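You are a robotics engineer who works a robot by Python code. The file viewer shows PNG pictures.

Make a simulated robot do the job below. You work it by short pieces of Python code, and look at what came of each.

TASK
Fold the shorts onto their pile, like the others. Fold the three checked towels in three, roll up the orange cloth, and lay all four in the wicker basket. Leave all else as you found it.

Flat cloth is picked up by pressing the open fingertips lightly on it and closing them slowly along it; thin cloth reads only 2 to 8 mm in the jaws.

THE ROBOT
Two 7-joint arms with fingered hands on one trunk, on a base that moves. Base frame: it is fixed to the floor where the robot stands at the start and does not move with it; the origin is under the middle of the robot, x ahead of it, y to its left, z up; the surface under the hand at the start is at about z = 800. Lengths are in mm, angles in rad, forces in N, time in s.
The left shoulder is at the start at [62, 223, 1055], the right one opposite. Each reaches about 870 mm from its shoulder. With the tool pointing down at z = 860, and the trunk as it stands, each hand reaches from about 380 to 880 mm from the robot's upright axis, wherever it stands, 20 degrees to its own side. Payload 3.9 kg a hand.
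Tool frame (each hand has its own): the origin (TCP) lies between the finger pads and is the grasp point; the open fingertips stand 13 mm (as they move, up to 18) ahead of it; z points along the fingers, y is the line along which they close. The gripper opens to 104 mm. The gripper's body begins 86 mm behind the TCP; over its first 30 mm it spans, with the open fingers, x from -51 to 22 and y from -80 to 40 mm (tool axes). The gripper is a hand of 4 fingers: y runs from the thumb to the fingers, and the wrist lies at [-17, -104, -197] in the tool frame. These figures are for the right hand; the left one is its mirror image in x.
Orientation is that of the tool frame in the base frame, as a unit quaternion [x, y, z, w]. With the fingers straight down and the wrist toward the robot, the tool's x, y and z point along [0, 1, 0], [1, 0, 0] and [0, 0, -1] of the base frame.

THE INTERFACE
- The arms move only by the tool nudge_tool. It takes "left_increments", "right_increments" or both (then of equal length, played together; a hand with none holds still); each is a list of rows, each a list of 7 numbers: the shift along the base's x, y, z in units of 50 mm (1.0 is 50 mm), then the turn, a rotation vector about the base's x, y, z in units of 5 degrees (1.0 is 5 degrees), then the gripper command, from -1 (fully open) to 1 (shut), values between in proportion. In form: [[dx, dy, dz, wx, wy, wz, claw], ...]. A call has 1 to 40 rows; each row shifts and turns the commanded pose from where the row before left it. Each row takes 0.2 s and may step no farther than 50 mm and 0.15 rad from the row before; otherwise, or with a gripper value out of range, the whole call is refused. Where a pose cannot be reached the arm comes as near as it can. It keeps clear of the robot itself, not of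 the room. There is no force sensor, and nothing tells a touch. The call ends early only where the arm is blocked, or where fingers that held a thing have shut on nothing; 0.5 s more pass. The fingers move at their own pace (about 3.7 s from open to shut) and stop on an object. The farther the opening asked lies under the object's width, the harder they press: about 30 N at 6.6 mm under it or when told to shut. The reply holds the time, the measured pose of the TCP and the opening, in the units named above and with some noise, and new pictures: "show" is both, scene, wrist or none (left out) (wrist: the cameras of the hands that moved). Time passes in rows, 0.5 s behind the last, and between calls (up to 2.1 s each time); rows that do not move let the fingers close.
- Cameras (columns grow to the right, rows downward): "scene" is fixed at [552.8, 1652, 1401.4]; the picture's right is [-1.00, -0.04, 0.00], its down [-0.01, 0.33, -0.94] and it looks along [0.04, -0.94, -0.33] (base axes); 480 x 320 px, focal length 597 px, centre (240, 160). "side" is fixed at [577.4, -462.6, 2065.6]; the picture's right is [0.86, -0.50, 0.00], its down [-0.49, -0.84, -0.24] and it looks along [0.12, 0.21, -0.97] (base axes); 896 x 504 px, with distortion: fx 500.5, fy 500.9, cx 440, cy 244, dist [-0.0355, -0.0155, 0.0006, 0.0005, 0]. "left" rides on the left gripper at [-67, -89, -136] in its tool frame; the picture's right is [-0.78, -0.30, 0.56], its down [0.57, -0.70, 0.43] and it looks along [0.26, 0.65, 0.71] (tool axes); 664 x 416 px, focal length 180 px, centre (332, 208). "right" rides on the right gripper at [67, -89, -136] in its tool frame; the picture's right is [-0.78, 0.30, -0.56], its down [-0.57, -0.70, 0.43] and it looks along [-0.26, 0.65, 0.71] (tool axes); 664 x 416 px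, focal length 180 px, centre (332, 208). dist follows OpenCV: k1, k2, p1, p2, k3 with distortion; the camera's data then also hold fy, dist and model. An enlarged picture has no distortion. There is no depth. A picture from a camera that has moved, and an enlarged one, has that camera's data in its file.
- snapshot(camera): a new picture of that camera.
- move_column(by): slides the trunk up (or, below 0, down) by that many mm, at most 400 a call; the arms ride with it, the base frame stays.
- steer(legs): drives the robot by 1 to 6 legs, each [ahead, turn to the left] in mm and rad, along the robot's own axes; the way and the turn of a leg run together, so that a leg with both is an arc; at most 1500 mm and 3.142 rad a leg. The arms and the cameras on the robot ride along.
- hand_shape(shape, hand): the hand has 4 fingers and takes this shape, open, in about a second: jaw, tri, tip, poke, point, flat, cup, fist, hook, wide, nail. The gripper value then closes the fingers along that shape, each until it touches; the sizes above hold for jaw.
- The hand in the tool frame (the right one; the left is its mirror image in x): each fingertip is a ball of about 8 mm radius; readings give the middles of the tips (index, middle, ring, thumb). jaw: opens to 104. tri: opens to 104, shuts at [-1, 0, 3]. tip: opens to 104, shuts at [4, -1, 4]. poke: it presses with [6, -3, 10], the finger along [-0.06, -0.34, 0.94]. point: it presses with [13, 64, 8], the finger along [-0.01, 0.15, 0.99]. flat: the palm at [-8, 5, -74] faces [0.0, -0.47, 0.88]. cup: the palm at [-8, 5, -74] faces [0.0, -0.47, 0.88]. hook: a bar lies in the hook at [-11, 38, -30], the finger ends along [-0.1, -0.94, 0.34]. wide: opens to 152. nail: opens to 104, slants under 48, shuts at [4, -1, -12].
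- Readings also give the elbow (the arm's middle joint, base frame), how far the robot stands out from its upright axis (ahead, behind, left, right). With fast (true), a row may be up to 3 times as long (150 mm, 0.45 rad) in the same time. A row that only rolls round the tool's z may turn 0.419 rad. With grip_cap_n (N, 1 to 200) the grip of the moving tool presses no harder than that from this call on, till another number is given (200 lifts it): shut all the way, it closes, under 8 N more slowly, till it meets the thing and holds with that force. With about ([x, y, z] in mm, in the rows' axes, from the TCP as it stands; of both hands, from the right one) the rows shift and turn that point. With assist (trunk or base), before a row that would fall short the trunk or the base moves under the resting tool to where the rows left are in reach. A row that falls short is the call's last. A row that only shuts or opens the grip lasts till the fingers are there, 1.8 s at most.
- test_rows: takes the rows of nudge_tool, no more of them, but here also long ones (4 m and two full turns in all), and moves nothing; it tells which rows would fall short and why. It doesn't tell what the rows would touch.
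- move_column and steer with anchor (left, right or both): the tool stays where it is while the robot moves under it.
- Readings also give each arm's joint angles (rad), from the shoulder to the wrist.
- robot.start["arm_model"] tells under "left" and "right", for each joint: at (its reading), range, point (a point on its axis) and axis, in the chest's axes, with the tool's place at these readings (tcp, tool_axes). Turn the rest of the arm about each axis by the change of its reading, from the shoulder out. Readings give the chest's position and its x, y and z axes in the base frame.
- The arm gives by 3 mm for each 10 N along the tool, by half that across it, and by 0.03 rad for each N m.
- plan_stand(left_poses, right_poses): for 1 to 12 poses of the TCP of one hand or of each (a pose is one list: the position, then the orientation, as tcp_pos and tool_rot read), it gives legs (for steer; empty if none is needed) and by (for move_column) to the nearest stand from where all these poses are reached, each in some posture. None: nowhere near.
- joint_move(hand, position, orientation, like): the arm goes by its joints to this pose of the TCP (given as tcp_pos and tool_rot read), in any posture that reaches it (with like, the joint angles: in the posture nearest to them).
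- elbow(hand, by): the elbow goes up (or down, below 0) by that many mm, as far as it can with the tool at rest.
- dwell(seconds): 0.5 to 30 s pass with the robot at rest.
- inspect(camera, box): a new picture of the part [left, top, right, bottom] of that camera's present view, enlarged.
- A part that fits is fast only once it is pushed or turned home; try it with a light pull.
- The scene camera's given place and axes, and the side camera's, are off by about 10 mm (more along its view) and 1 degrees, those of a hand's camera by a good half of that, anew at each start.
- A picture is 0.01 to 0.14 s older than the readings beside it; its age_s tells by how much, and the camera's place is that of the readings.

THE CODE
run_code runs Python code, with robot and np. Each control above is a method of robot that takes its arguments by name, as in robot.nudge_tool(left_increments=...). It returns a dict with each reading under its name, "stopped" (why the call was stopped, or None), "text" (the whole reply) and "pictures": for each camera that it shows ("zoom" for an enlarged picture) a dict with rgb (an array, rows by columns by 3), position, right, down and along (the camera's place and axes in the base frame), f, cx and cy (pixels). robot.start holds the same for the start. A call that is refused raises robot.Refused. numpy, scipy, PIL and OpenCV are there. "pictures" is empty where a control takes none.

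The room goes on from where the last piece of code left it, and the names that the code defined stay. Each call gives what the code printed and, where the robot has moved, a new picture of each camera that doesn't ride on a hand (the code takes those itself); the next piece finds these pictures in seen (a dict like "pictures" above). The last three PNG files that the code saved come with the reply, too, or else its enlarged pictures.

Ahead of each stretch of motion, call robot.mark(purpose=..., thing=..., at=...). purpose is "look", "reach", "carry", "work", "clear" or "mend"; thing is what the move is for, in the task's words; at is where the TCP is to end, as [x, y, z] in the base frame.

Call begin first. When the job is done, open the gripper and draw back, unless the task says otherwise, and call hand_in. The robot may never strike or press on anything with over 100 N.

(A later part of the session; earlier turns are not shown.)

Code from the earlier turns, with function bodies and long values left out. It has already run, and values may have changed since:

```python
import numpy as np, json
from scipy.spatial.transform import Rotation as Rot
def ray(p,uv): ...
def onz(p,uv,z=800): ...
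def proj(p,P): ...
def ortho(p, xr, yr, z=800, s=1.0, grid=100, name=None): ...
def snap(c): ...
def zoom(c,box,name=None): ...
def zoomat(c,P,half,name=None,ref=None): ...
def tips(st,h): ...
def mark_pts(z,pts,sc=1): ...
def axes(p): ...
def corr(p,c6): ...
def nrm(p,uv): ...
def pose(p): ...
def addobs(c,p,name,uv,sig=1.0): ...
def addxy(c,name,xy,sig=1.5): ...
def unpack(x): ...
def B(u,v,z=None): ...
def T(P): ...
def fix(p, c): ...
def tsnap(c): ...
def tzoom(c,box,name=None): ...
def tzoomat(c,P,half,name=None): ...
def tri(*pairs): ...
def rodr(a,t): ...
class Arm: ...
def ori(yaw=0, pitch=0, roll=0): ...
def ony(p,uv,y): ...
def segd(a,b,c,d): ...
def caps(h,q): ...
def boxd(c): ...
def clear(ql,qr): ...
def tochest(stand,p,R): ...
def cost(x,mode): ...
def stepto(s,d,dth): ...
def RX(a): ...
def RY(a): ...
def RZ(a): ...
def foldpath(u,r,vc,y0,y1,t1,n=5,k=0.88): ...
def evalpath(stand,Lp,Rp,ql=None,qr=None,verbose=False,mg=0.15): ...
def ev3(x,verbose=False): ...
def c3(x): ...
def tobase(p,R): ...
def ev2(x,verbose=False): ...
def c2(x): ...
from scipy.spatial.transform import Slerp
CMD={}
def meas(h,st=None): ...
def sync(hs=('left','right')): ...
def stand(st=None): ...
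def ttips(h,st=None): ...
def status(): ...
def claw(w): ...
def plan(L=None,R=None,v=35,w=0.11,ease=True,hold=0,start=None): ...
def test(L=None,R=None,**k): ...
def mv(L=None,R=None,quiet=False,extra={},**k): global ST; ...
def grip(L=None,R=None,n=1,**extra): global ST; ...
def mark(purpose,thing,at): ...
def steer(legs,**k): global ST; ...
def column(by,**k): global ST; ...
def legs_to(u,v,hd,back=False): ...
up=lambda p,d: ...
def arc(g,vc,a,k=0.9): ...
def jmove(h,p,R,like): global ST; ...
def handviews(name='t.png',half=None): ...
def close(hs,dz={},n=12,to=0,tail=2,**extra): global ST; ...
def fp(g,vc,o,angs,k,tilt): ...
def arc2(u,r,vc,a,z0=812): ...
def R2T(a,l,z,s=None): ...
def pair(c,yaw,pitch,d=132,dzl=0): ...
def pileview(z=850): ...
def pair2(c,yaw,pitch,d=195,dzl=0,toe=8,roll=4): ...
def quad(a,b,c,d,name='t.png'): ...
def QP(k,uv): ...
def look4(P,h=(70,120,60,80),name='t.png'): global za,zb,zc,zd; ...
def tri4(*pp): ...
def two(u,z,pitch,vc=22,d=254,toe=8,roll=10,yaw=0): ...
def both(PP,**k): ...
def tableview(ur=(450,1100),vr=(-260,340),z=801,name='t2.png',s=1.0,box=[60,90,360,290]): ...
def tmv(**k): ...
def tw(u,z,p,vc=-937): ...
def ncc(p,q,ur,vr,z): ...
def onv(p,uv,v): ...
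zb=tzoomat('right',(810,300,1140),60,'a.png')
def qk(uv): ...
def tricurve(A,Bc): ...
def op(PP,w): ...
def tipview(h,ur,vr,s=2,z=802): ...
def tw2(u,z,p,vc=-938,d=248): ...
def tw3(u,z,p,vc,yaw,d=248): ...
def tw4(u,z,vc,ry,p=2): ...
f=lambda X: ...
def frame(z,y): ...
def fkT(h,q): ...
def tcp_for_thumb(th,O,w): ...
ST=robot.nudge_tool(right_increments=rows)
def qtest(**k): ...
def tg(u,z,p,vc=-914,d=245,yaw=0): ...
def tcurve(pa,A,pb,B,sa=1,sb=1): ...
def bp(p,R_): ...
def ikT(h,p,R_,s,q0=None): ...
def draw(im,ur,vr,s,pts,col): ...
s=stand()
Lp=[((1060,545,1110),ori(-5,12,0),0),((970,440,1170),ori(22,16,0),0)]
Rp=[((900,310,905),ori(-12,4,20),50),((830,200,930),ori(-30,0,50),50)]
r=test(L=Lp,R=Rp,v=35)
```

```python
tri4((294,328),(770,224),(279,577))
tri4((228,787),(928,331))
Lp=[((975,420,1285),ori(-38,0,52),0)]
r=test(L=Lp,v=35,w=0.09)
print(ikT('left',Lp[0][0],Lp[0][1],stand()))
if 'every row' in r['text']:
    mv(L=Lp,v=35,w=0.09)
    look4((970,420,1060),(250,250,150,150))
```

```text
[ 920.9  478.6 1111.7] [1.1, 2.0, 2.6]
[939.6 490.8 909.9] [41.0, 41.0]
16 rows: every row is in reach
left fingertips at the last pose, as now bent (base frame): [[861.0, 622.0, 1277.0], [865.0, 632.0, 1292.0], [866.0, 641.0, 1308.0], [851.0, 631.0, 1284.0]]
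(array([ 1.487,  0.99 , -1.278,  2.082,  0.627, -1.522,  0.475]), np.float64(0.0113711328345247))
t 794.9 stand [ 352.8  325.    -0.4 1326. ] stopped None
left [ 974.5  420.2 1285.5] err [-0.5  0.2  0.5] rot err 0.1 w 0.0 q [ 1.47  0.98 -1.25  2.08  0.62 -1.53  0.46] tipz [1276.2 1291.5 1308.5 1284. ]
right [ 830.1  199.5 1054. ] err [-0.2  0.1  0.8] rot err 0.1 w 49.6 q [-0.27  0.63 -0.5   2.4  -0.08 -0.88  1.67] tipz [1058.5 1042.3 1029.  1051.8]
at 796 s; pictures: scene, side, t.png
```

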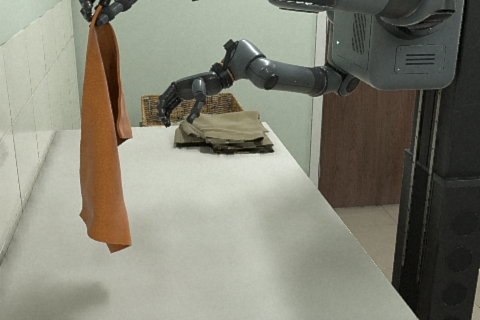

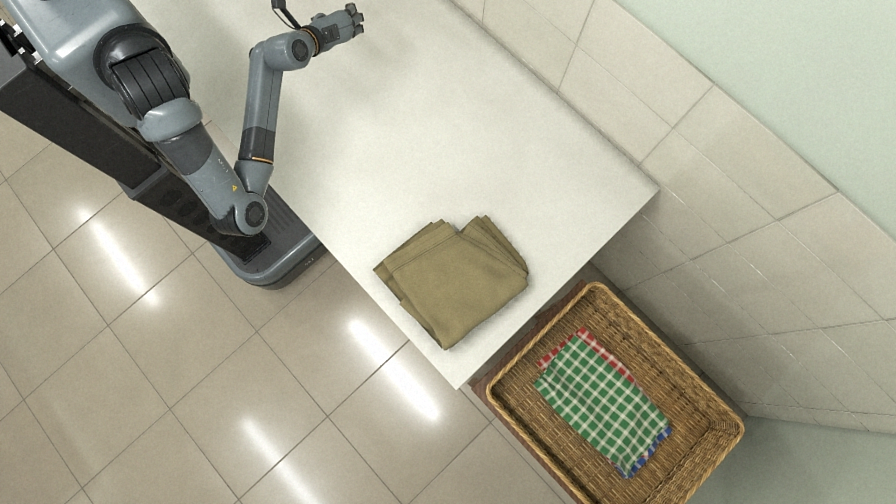

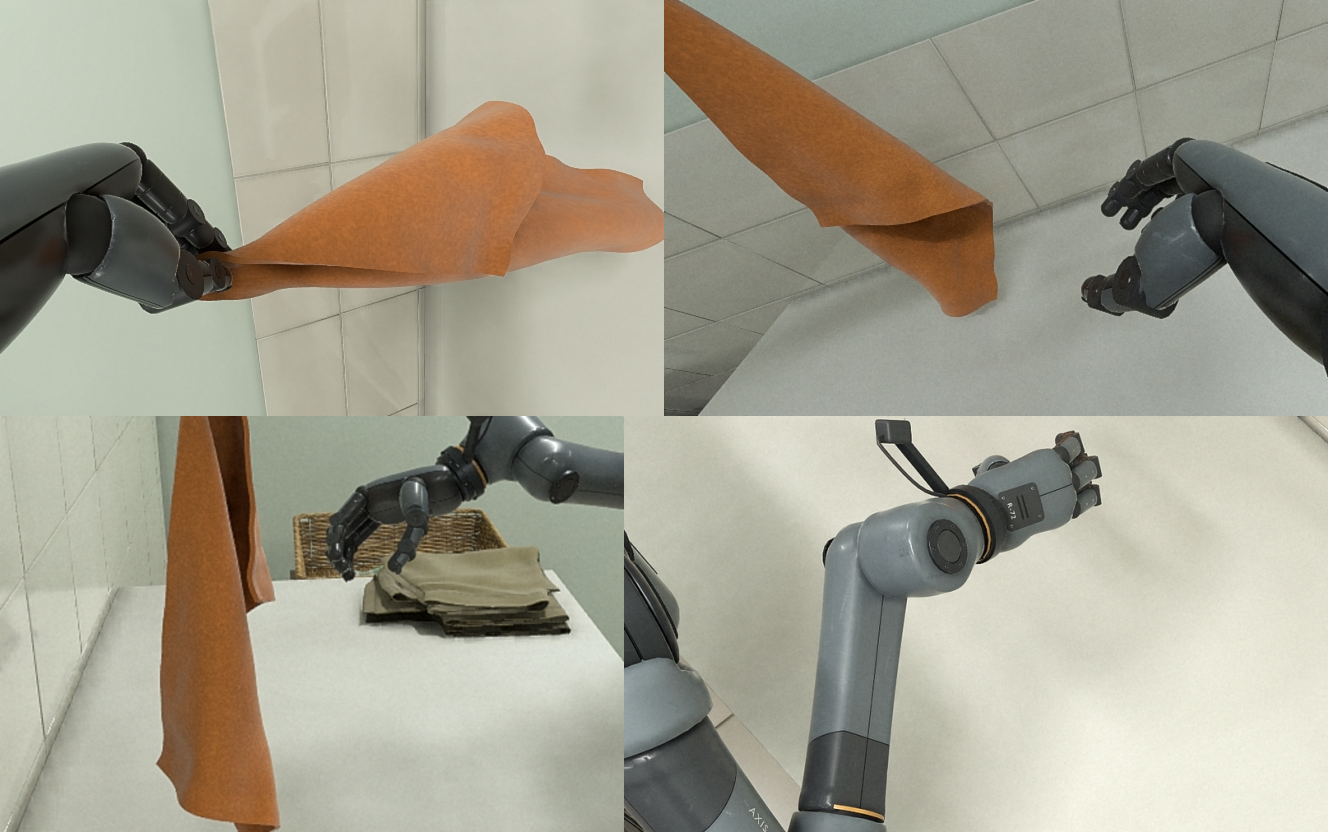

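```python
C1=tri4((504,275),(821,226),(274,600))
C1=tri4((504,275),(821,226))
EB=tricurve([(513,243),(528,212),(541,180),(540,140)],[(821,226),(850,225),(880,225),(910,223),(935,215),(965,206),(990,201)])
EAh=tricurve([(470,273),(420,271),(370,270),(320,265)],[(821,226),(808,208),(790,196),(765,175),(740,150),(715,125),(690,98),(665,70)])
look4(C1+[5,-15,20],(90,70,45,60))
```

```text
[ 929.9  458.4 1093.3] [2.0, 0.7, 1.7]
[ 930.7  458.4 1093.7] [1.2, 1.2]
(513, 243) [ 936.  439. 1078.] [0.0, 0.0] [859. 225.]
(528, 212) [ 933.  417. 1071.] [0.0, 0.0] [884. 225.]
(541, 180) [ 930.  396. 1066.] [0.0, 0.0] [906. 223.]
(540, 140) [ 933.  370. 1062.] [0.1, 0.1] [934. 215.]
(470, 273) [ 927.  444. 1135.] [0.0, 0.0] [785. 191.]
(420, 271) [ 927.  433. 1176.] [0.0, 0.0] [735. 145.]
(370, 270) [ 931.  426. 1207.] [0.0, 0.0] [690.  98.]
(320, 265) [ 944.  426. 1225.] [5.3, 5.3] [665.  70.]
at 797 s; pictures: t.png
```

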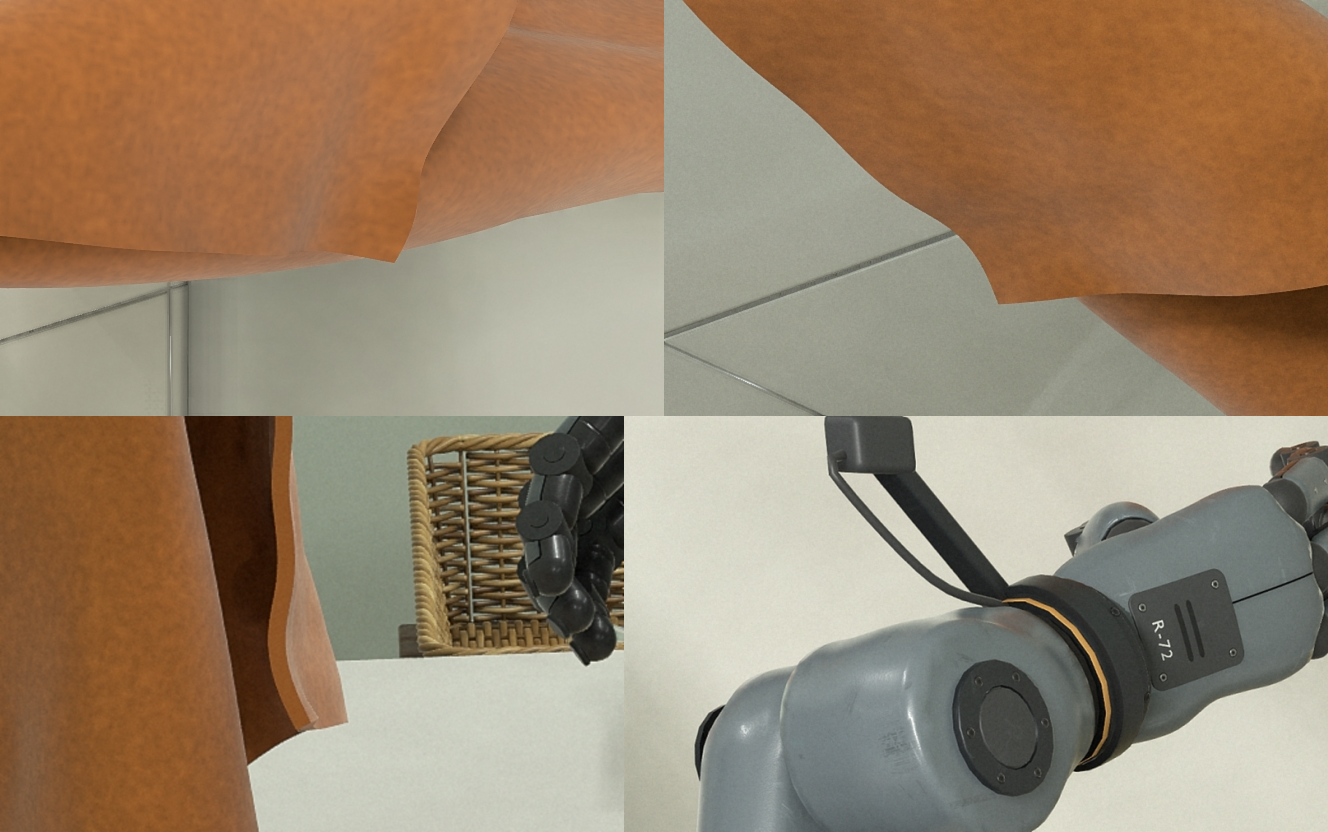

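```python
s0=stand(); res=[]
qL0=np.array(ST['left_joint angles']); qR0=np.array(ST['right_joint angles'])
def track(h,p0,R0,p1,R1,s,q,n=8):
    sl=Slerp([0,1],Rot.concatenate([R0,R1])); em=0
    for t in np.linspace(0,1,n+1)[1:]:
        q,e=ikT(h,p0+(np.array(p1)-p0)*t,sl(t),s,q); em=max(em,e)
    return q,em
for cz in (1326,1470):
  s=(s0[0],s0[1],s0[2],cz); dz=cz-1326
  for (u,v) in ((950,420),(950,300),(850,420),(850,300),(850,180),(950,180)):
    out=[]
    for rl,off in ((52,128),(0,68)):
        best=None
        for psi in range(-40,121,10):
            q,e=track('left',CMD['left'][0]+[0,0,dz],CMD['left'][1],(u,v,1270),ori(psi,0 if rl else 16,rl),s,qL0,5)
            if e<2 and abs(q[5])<1.9: best=psi
            elif best is not None: break
        out.append(None if best is None else best+off)
    for rl in (45,70):
        best=None
        for psi in range(-60,-171,-10):
            q,e=track('right',CMD['right'][0]+[0,0,dz],CMD['right'][1],(u-50,v-10,1100),ori(psi,0,rl),s,qR0,5)
            if e<2 and abs(q[5])<1.9: best=psi
            elif best is not None: break
        out.append(None if best is None else best+270)
    print(cz,u,v,'max tip azimuth (left roll 52 / 0):',out[:2],' min tip azimuth for right (roll 45/70):',out[2:])
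```

```text
1326 950 420 max tip azimuth (left roll 52 / 0): [108, 88]  min tip azimuth for right (roll 45/70): [200, 180]
1326 950 300 max tip azimuth (left roll 52 / 0): [98, 98]  min tip azimuth for right (roll 45/70): [180, 160]
1326 850 420 max tip azimuth (left roll 52 / 0): [108, 48]  min tip azimuth for right (roll 45/70): [200, 180]
1326 850 300 max tip azimuth (left roll 52 / 0): [138, 68]  min tip azimuth for right (roll 45/70): [180, 160]
1326 850 180 max tip azimuth (left roll 52 / 0): [108, 58]  min tip azimuth for right (roll 45/70): [170, 150]
1326 950 180 max tip azimuth (left roll 52 / 0): [118, 78]  min tip azimuth for right (roll 45/70): [170, 150]
1470 950 420 max tip azimuth (left roll 52 / 0): [118, 98]  min tip azimuth for right (roll 45/70): [180, 210]
1470 950 300 max tip azimuth (left roll 52 / 0): [108, 88]  min tip azimuth for right (roll 45/70): [160, 200]
1470 850 420 max tip azimuth (left roll 52 / 0): [98, 78]  min tip azimuth for right (roll 45/70): [190, None]
1470 850 300 max tip azimuth (left roll 52 / 0): [108, 68]  min tip azimuth for right (roll 45/70): [170, None]
1470 850 180 max tip azimuth (left roll 52 / 0): [88, 68]  min tip azimuth for right (roll 45/70): [150, None]
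1470 950 180 max tip azimuth (left roll 52 / 0): [118, 128]  min tip azimuth for right (roll 45/70): [150, 190]
at 797 s; pictures: none, as the robot has not moved
```

```python
s=stand()
for (u,v) in ((900,280),(860,260),(900,220),(860,330)):
  for psi,pt,rl in ((-10,0,52),(5,0,52),(0,0,70),(-10,15,60)):
    Lp=[((u,v,1285),ori(psi,pt,rl),0)]
    Rp=[((u-150,v-30,1100),ori(-100,0,62),50)]
    ok,t=qtest(L=Lp,v=35,w=0.09)
    q,e=track('left',*CMD['left'],Lp[0][0],Lp[0][1],s,qL0)
    print(u,v,psi,pt,rl,ok,np.round(q,2),round(e))
for (u,v) in ((850,290),(820,280),(850,240),(900,290)):
  for psi,rl in ((-100,62),(-110,62),(-110,75),(-120,55)):
    q,e=track('right',*CMD['right'],(u,v,1110),ori(psi,0,rl),s,qR0)
    print('R',u,v,psi,rl,np.round(q,2),round(e))
```

```text
900 280 -10 0 52 True [ 1.98  0.39 -1.56  1.67  1.14 -1.94  1.05] 0
900 280 5 0 52 True [ 2.13  0.25 -1.72  1.43  1.43 -1.94  1.17] 0
900 280 0 0 70 True [ 2.29  0.07 -1.97  1.38  1.53 -1.88  0.99] 0
900 280 -10 15 60 True [ 2.18  0.3  -1.83  1.73  1.16 -1.9   1.3 ] 0
860 260 -10 0 52 True [ 2.11  0.35 -1.61  1.73  1.31 -1.93  1.17] 0
860 260 5 0 52 True [ 2.28  0.2  -1.78  1.49  1.63 -1.9   1.26] 0
860 260 0 0 70 False [ 2.37  0.03 -1.94  1.43  1.64 -1.9   1.05] 1
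860 260 -10 15 60 True [ 2.26  0.25 -1.8   1.77  1.27 -1.94  1.37] 0
900 220 -10 0 52 True [ 2.    0.17 -1.54  1.41  1.14 -1.94  1.  ] 0
900 220 5 0 52 True [ 2.14  0.01 -1.71  1.1   1.44 -1.95  1.07] 0
900 220 0 0 70 False [ 2.26 -0.17 -1.99  1.01  1.55 -1.89  0.85] 0
900 220 -10 15 60 True [ 2.17  0.1  -1.79  1.47  1.17 -1.91  1.22] 0
860 330 -10 0 52 True [ 2.09  0.58 -1.64  1.98  1.27 -1.91  1.19] 0
860 330 5 0 52 True [ 2.26  0.44 -1.8   1.77  1.57 -1.88  1.32] 0
860 330 0 0 70 True [ 2.36  0.27 -1.95  1.74  1.57 -1.89  1.15] 0
860 330 -10 15 60 True [ 2.25  0.47 -1.85  2.03  1.22 -1.93  1.43] 0
R 850 290 -100 62 [ 0.07 -0.29 -0.81  1.62 -1.39 -1.79  2.59] 0
R 850 290 -110 62 [ 0.19 -0.35 -0.76  1.47 -1.38 -1.96  2.69] 0
R 850 290 -110 75 [ 0.16 -0.29 -0.8   1.41 -1.49 -1.9   2.89] 0
R 850 290 -120 55 [ 0.18 -0.35 -0.69  1.48 -1.36 -1.96  2.68] 44
R 820 280 -100 62 [-0.04 -0.26 -0.87  1.72 -1.44 -1.79  2.57] 0
R 820 280 -110 62 [ 0.05 -0.35 -0.81  1.57 -1.47 -1.93  2.66] 0
R 820 280 -110 75 [-0.06 -0.35 -0.8   1.52 -1.67 -1.79  2.87] 0
R 820 280 -120 55 [ 0.05 -0.35 -0.75  1.58 -1.44 -1.96  2.65] 40
R 850 240 -100 62 [-0.09 -0.31 -0.73  1.76 -1.48 -1.61  2.51] 0
R 850 240 -110 62 [ 0.08 -0.3  -0.7   1.62 -1.43 -1.85  2.61] 0
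R 850 240 -110 75 [-0.05 -0.33 -0.68  1.57 -1.66 -1.67  2.84] 0
R 850 240 -120 55 [ 0.16 -0.35 -0.62  1.55 -1.39 -1.96  2.6 ] 21
R 900 290 -100 62 [ 0.24 -0.3  -0.71  1.49 -1.3  -1.77  2.61] 0
R 900 290 -110 62 [ 0.38 -0.33 -0.68  1.32 -1.24 -1.96  2.74] 0
R 900 290 -110 75 [ 0.32 -0.31 -0.7   1.27 -1.41 -1.87  2.92] 0
R 900 290 -120 55 [ 0.4  -0.35 -0.57  1.29 -1.23 -1.96  2.73] 41
at 797 s; pictures: scene, side
```

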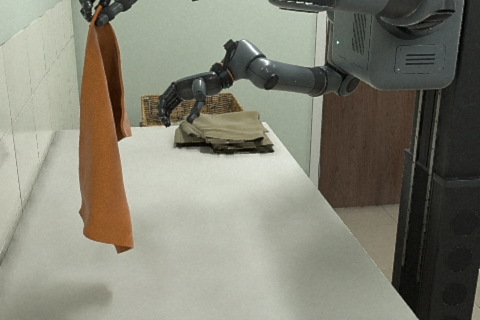

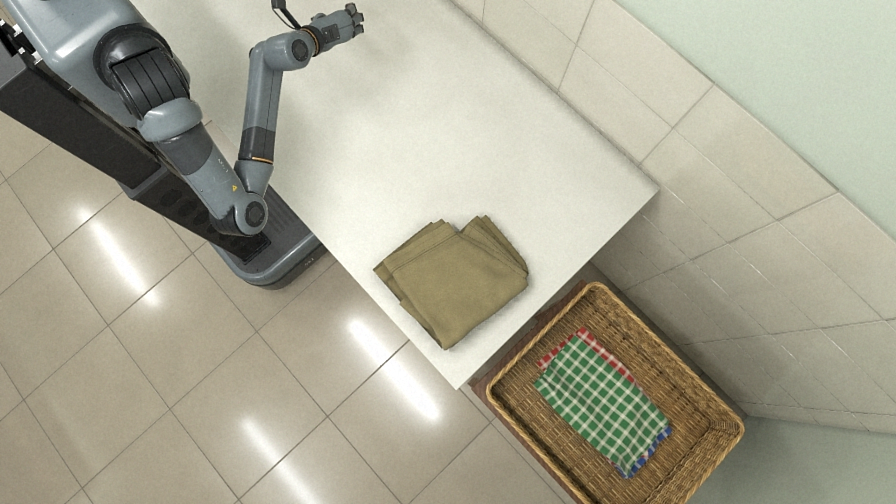

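```python
mark('reach','orange cloth',(775,295,1135))
Lp=[((945,375,1285),ori(-18,0,52),0),((905,300,1285),ori(3,0,52),0)]
Rp=[((800,235,1095),ori(-65,0,58),50),((775,290,1135),ori(-98,0,62),50)]
r=test(L=Lp,R=Rp,v=30,w=0.09)
if 'every row' in r['text']:
    mv(L=Lp,R=Rp,v=30,w=0.09,hold=3)
    look4((850,295,1110),(150,150,80,150))
```

```text
15 rows: right hand would fall short: row 15 (row 15: the arm would meet the robot's body; short by 5.0 mm and 0.035 rad; another posture of the arm reaches the last pose; with assist the robot looks for a place from which the rows are in reach)
left fingertips at the last pose, as now bent (base frame): [[821.0, 493.0, 1277.0], [817.0, 503.0, 1292.0], [811.0, 510.0, 1308.0], [807.0, 493.0, 1284.0]]
right fingertips at the last pose, as now bent (base frame): [[703.0, 421.0, 1142.0], [693.0, 420.0, 1124.0], [679.0, 419.0, 1107.0], [692.0, 488.0, 1134.0]]
at 797 s; pictures: scene, side
```

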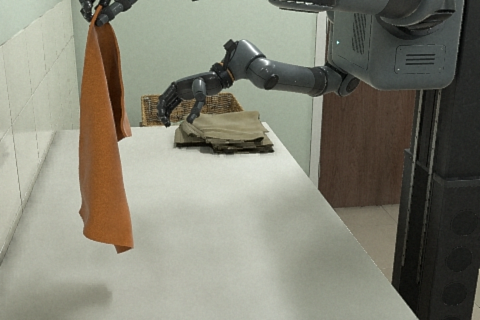

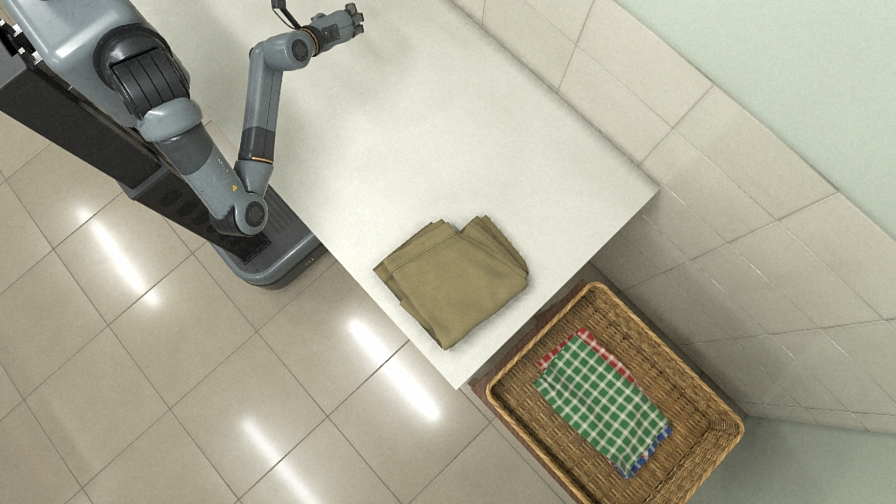

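```python
good=[]
for (u,v) in ((940,280),(950,250),(920,250),(970,280)):
  for psi,yr in ((3,-98),(0,-98),(0,-92)):
    Lp=[(((975+u)/2,(420+v)/2,1285),ori(-18,0,52),0),((u,v,1285),ori(psi,0,52),0)]
    Rp=[(((830+u-130)/2,(200+v-10)/2,1095),ori(-65,0,58),50),((u-130,v-10,1130),ori(yr,0,62),50)]
    ok,t=qtest(L=Lp,R=Rp,v=30,w=0.09)
    ok2,t2=qtest(L=Lp+[Lp[-1]],R=Rp+[((u-45,v-15,1115),ori(yr,0,62),50)],v=30,w=0.09)
    print(u,v,psi,yr,ok,ok2,'' if ok2 else t2[:150])
```

```text
940 280 3 -98 True True 
940 280 0 -98 True True 
940 280 0 -92 True True 
950 250 3 -98 True True 
950 250 0 -98 True True 
950 250 0 -92 True True 
920 250 3 -98 True True 
920 250 0 -98 True True 
920 250 0 -92 True True 
970 280 3 -98 True True 
970 280 0 -98 True True 
970 280 0 -92 True True
at 797 s; pictures: scene, side
```

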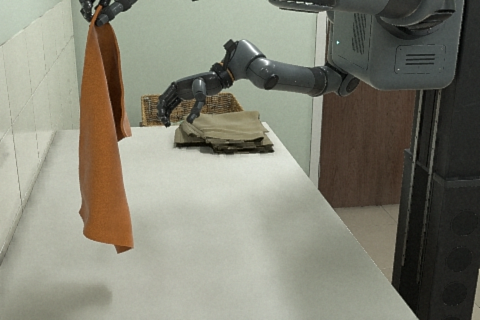

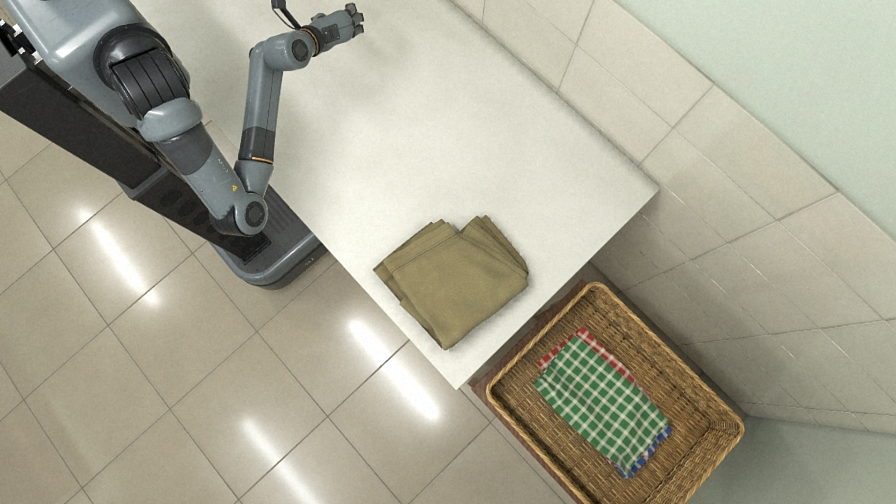

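```python
u,v=945,265
mark('reach','orange cloth',(815,255,1132))
Lp=[(((975+u)/2,(420+v)/2,1285),ori(-18,0,52),0),((u,v,1285),ori(3,0,52),0)]
Rp=[(((830+u-130)/2,(200+v-10)/2,1095),ori(-65,0,58),50),((u-130,v-10,1132),ori(-98,0,62),50)]
tmv(L=Lp,R=Rp,v=30,w=0.09,hold=3)
look4((890,260,1110),(150,150,80,150))
```

```text
18 rows: every row is in reach
left fingertips at the last pose, as now bent (base frame): [[868.0, 468.0, 1277.0], [864.0, 478.0, 1292.0], [858.0, 485.0, 1308.0], [854.0, 468.0, 1284.0]]
right fingertips at the last pose, as now bent (base frame): [[749.0, 396.0, 1139.0], [739.0, 395.0, 1121.0], [726.0, 394.0, 1104.0], [738.0, 462.0, 1131.0]]
t 800.9 stand [ 352.9  324.9   -0.4 1326.6] stopped None
left [ 944.6  265.3 1285.5] err [-0.4  0.3  0.5] rot err 0.2 w 0.0 q [ 1.92  0.14 -1.53  1.16  1.07 -2.01  0.95] tipz [1277.3 1291.6 1308.6 1284. ]
right [ 815.   254.7 1132.9] err [-0.  -0.3  0.9] rot err 0.4 w 49.6 q [ 0.14 -0.04 -0.95  1.88 -1.22 -1.99  2.52] tipz [1139.3 1120.6 1104.1 1131.2]
at 802 s; pictures: scene, side, t.png
```

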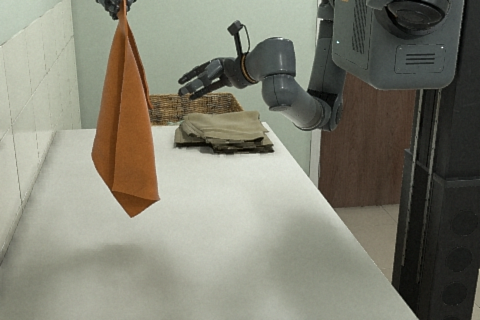

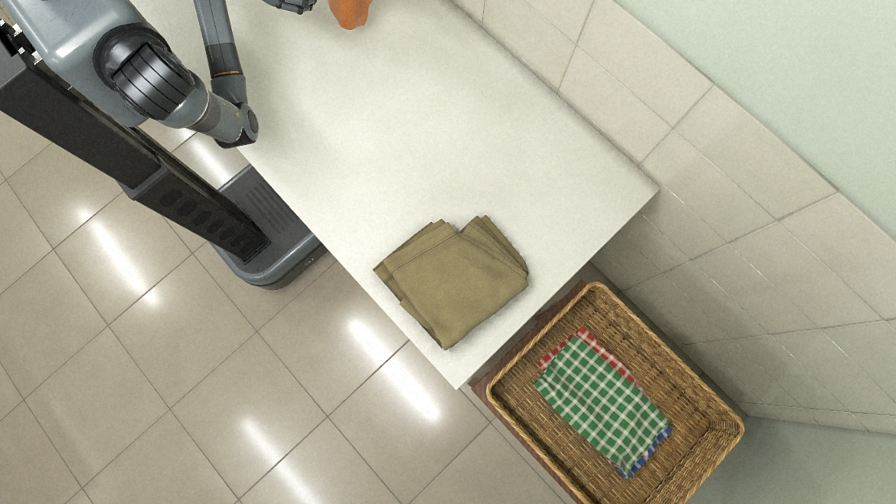

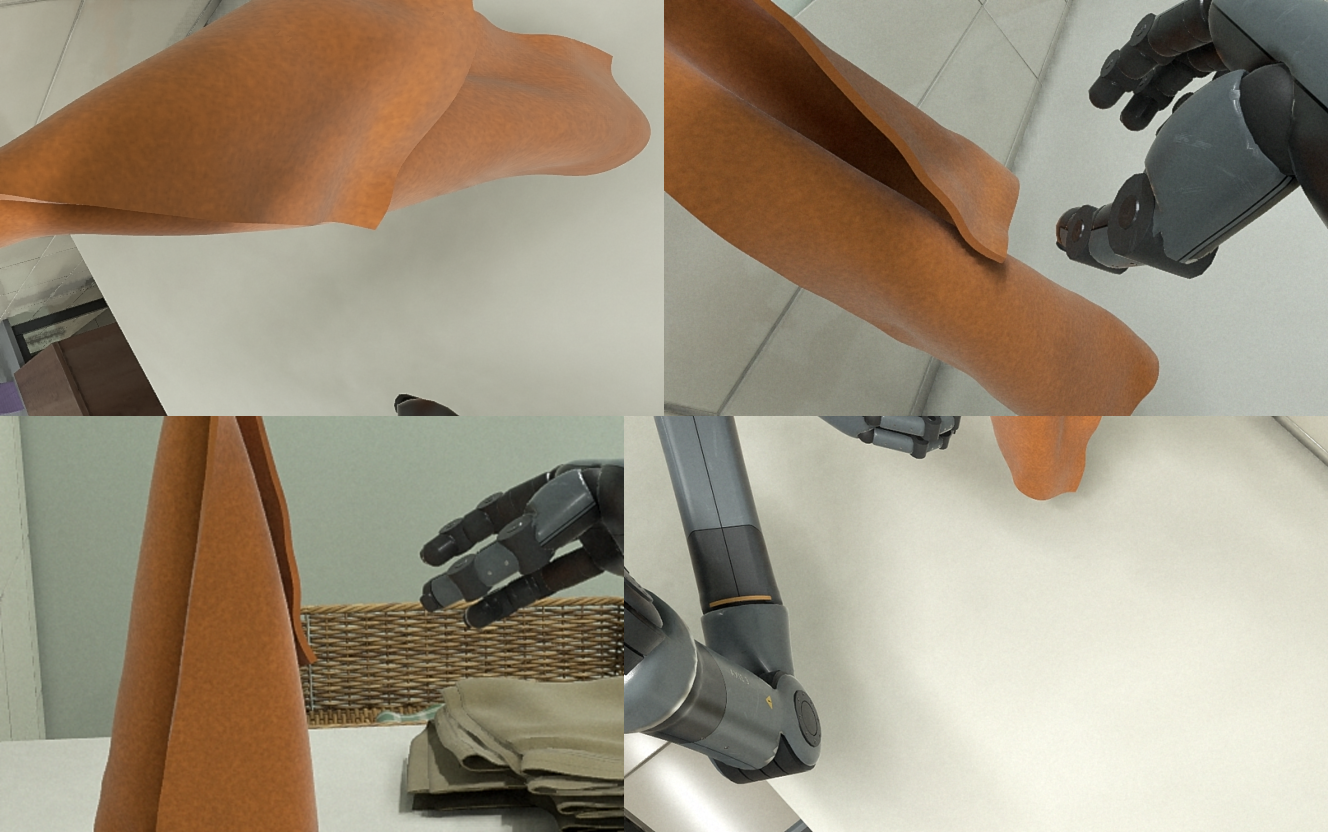

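```python
C1=tri4((377,229),(1004,261),(315,660))
C1=tri4((377,229),(1004,261))
EAh=tricurve([(975,245),(945,208),(915,172),(893,140),(850,95),(810,50)],[(377,229),(330,222),(290,225),(240,223),(180,217),(100,208),(0,197)])
EB=tricurve([(392,185),(415,145),(445,108),(466,75),(473,35)],[(1004,261),(1009,230),(1016,205),(1019,180)])
print('tips',ttips('right'))
print(ray(zb,QP(1,(900,195))) )
```

```text
[ 888.2  279.3 1094.2] [3.1, 2.3, 2.8]
[ 887.6  280.  1092. ] [2.1, 2.1]
(975, 245) [ 895.  281. 1111.] [0.0, 0.0] [322. 223.]
(945, 208) [ 898.  274. 1136.] [0.0, 0.0] [285. 225.]
(915, 172) [ 901.  268. 1159.] [0.0, 0.0] [247. 223.]
(893, 140) [ 904.  261. 1176.] [0.1, 0.1] [220. 221.]
(850, 95) [ 910.  255. 1201.] [0.0, 0.0] [163. 215.]
(810, 50) [ 915.  248. 1224.] [0.1, 0.1] [109. 209.]
(392, 185) [ 898.  262. 1087.] [0.0, 0.0] [1009.  233.]
(415, 145) [ 907.  249. 1078.] [0.0, 0.0] [1012.  220.]
(445, 108) [ 913.  234. 1072.] [0.0, 0.0] [1016.  204.]
(466, 75) [ 919.  222. 1068.] [0.0, 0.0] [1018.  192.]
(473, 35) [ 933.  215. 1053.] [0.0, 0.0] [1017.  196.]
tips [[ 818.241  221.153 1139.259]
 [ 808.258  222.495 1120.604]
 [ 794.718  224.463 1104.104]
 [ 822.704  287.701 1131.212]]
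[[ 0.909 -0.43  -0.566]]
at 802 s; pictures: none, as the robot has not moved
```

```python
ORh=ori(-100,0,62)
def tth(th,R_,w): return np.array(th,float)-R_.apply([-0.5,-(w/2+7),2])
mark('reach','orange cloth',tuple(tth((917,277,1128),ORh,36)))
tmv(R=[(tth((862,291,1146),ORh,36),ORh,36),(tth((888,287,1138),ORh,36),ORh,36)],v=18)
print(ttips('right'))
look4((900,270,1130),(110,110,45,150))
```

```text
6 rows: right hand would fall short: row 3, 4 (row 3: the arm would meet the robot's body; short by 10.0 mm and 0.0 rad; the last pose is in reach with the trunk moved by 50.0 mm; with assist the robot looks for a place from which the rows are in reach)
right fingertips at the last pose, as now bent (base frame): [[812.0, 418.0, 1147.0], [802.0, 417.0, 1128.0], [789.0, 417.0, 1112.0], [803.0, 484.0, 1138.0]]
NOT MOVED
[[ 818.241  221.153 1139.259]
 [ 808.258  222.495 1120.604]
 [ 794.718  224.463 1104.104]
 [ 822.704  287.701 1131.212]]
at 804 s; pictures: scene, side, t.png
```

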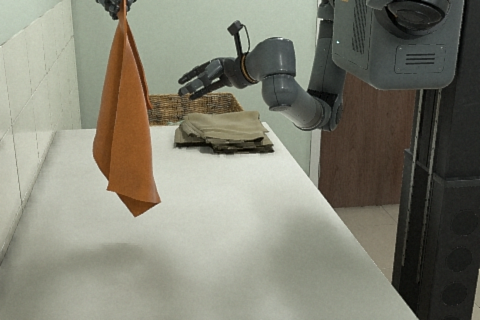

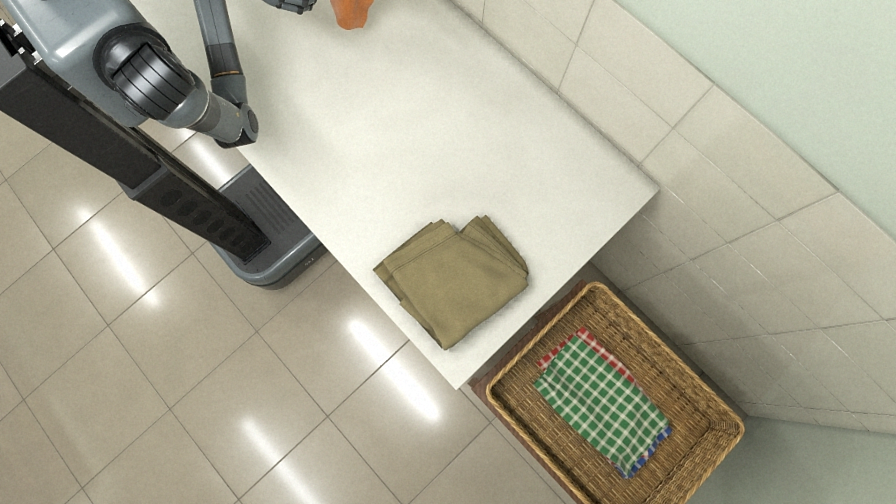

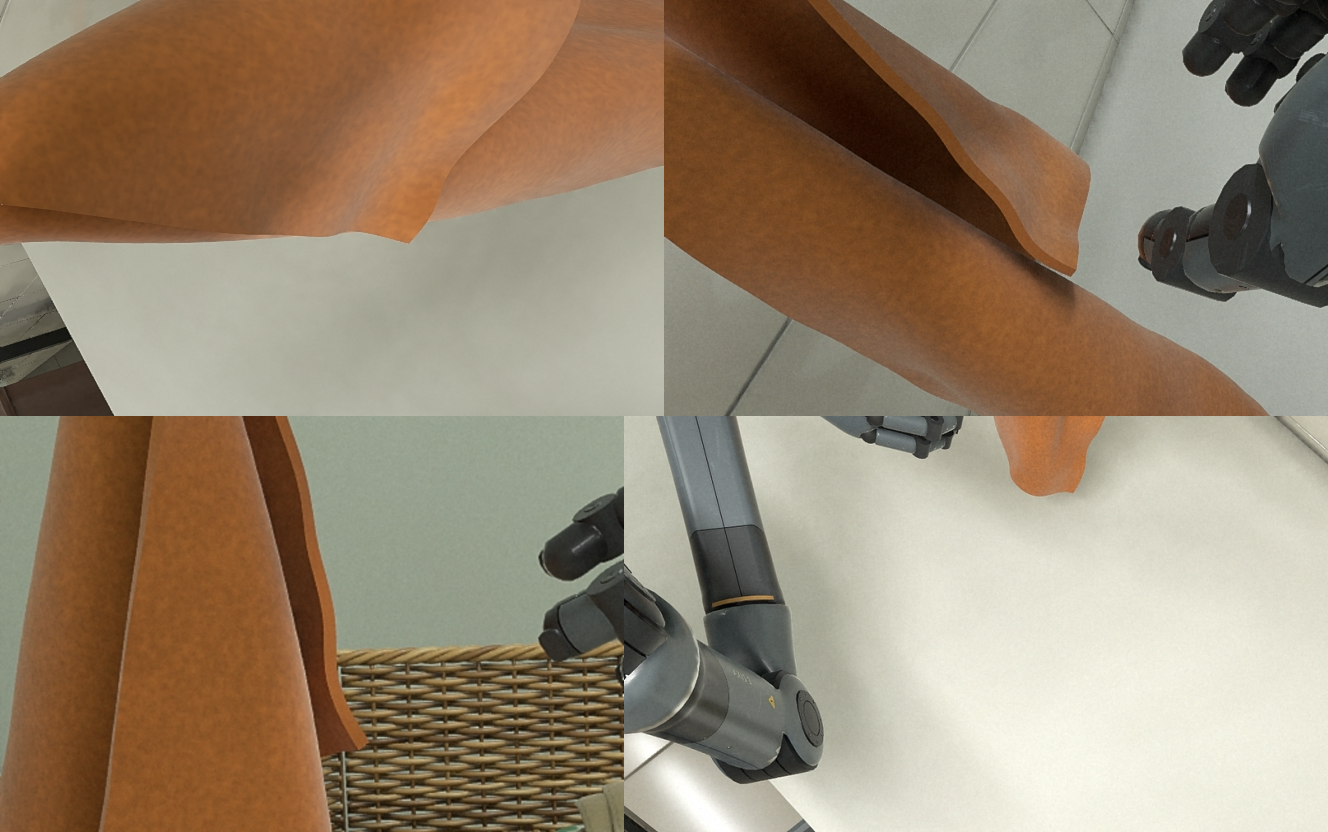

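```python
for yw,rl in ((-100,70),(-100,76),(-104,76),(-100,82),(-96,70),(-106,82)):
    O=ori(yw,0,rl)
    print(yw,rl,qtest(R=[(tth((862,291,1136),O,36),O,36),(tth((888,287,1132),O,36),O,36),(tth((918,277,1126),O,36),O,36)],v=18)[1][:140].split('\n')[0])
look4((900,270,1130),(110,110,45,150))
C1=None
```

```text
-100 70 every row is in reach
-100 76 every row is in reach
-104 76 every row is in reach
-100 82 every row is in reach
-96 70 every row is in reach
-106 82 every row is in reach
at 806 s; pictures: scene, side, t.png
```

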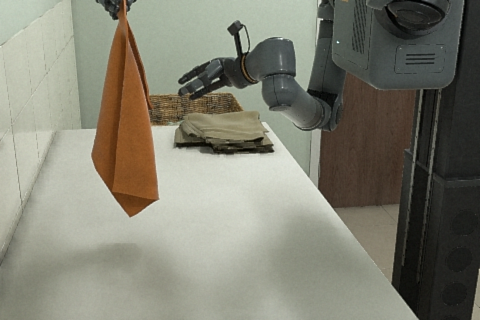

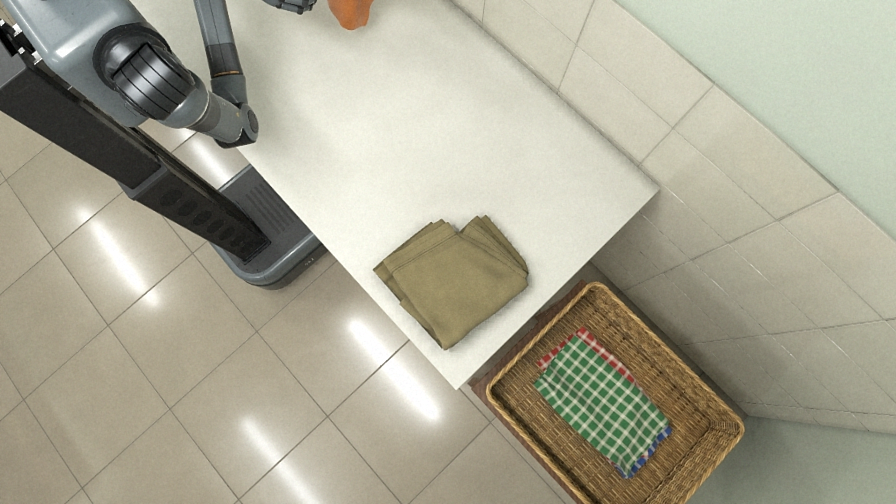

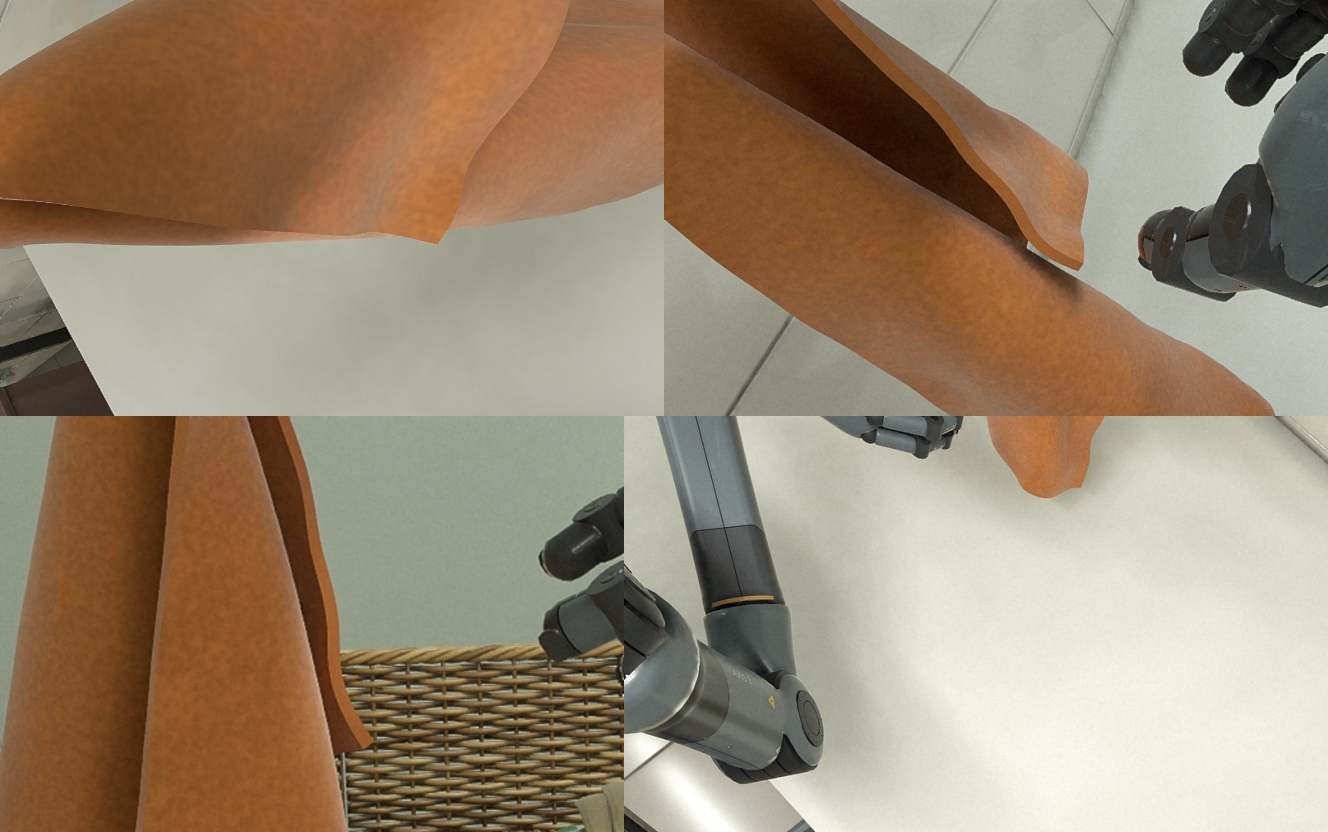

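```python
ORh=ori(-103,0,74)
tmv(R=[(tth((862,292,1138),ORh,36),ORh,36),(tth((886,288,1135),ORh,36),ORh,36)],v=18)
print(ttips('right'))
look4((900,270,1130),(110,110,45,150))
```

```text
6 rows: every row is in reach
right fingertips at the last pose, as now bent (base frame): [[805.0, 418.0, 1145.0], [799.0, 418.0, 1125.0], [789.0, 418.0, 1106.0], [802.0, 485.0, 1136.0]]
t 807.9 stand [ 352.8  325.    -0.4 1326.5] stopped None
left [ 944.7  265.7 1285.6] err [-0.3  0.7  0.6] rot err 0.2 w 0.0 q [ 1.92  0.14 -1.53  1.17  1.07 -2.01  0.95] tipz [1277.4 1291.7 1308.7 1284.1]
right [ 878.2  263.8 1136.8] err [-0.4 -0.3  0.8] rot err 0.3 w 35.0 q [ 0.37 -0.01 -0.92  1.61 -1.14 -2.    2.8 ] tipz [1144.4 1125.9 1106.2 1135.8]
[[ 878.381  237.27  1144.373]
 [ 872.824  238.077 1125.902]
 [ 863.294  239.902 1106.232]
 [ 886.743  289.396 1135.755]]
at 808 s; pictures: scene, side, t.png
```

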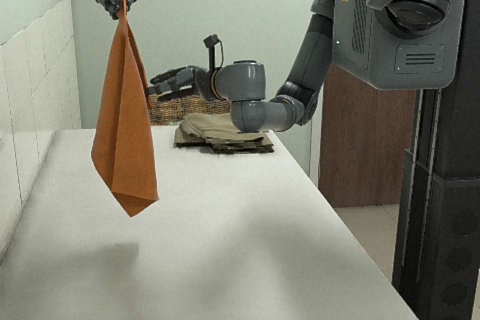

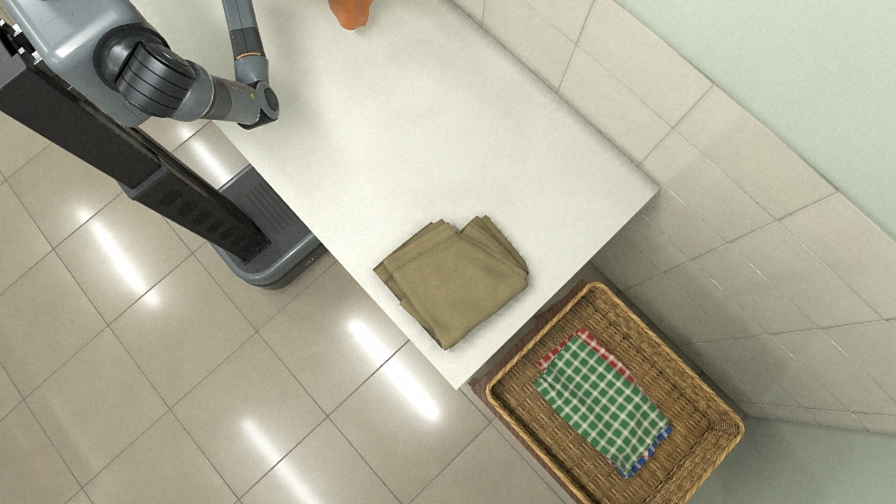

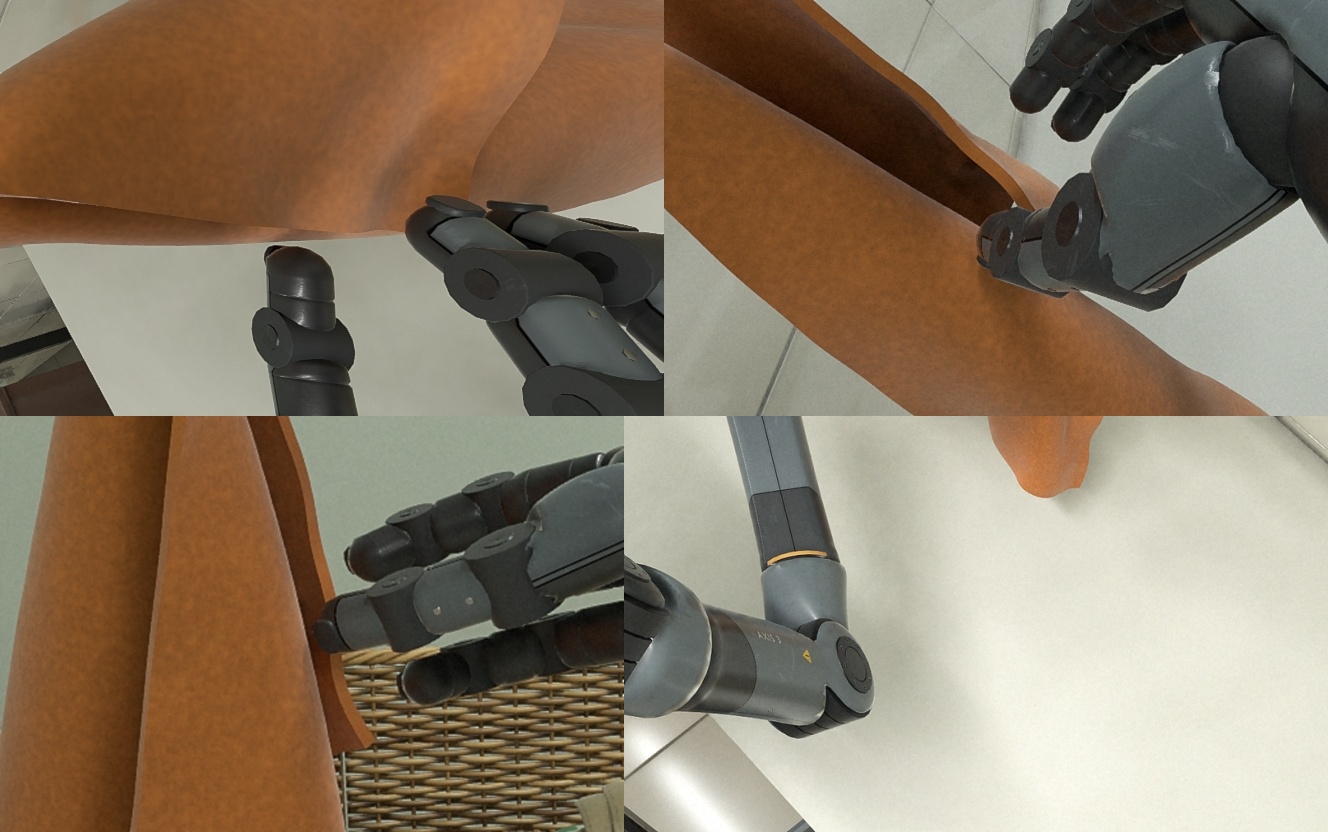

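```python
tmv(R=[(tth((903,282,1132),ORh,36),ORh,36),(tth((918,271,1128),ORh,36),ORh,36)],v=10)
print(ttips('right'))
look4((905,260,1130),(110,110,45,150))
```

```text
6 rows: every row is in reach
right fingertips at the last pose, as now bent (base frame): [[840.0, 417.0, 1137.0], [834.0, 416.0, 1118.0], [824.0, 416.0, 1099.0], [836.0, 469.0, 1129.0]]
t 809.7 stand [ 352.8  325.    -0.4 1326.1] stopped None
left [ 944.6  265.6 1285.6] err [-0.4  0.6  0.6] rot err 0.2 w 0.0 q [ 1.92  0.14 -1.53  1.16  1.07 -2.01  0.95] tipz [1277.4 1291.7 1308.7 1284.1]
right [ 910.2  247.8 1129.8] err [-0.5  0.8  0.8] rot err 0.3 w 35.0 q [ 0.38 -0.01 -0.84  1.56 -1.12 -1.91  2.81] tipz [1137.4 1118.9 1099.2 1128.8]
[[ 910.355  221.333 1137.373]
 [ 904.798  222.14  1118.902]
 [ 895.268  223.964 1099.232]
 [ 918.717  273.459 1128.755]]
at 811 s; pictures: scene, side, t.png
```

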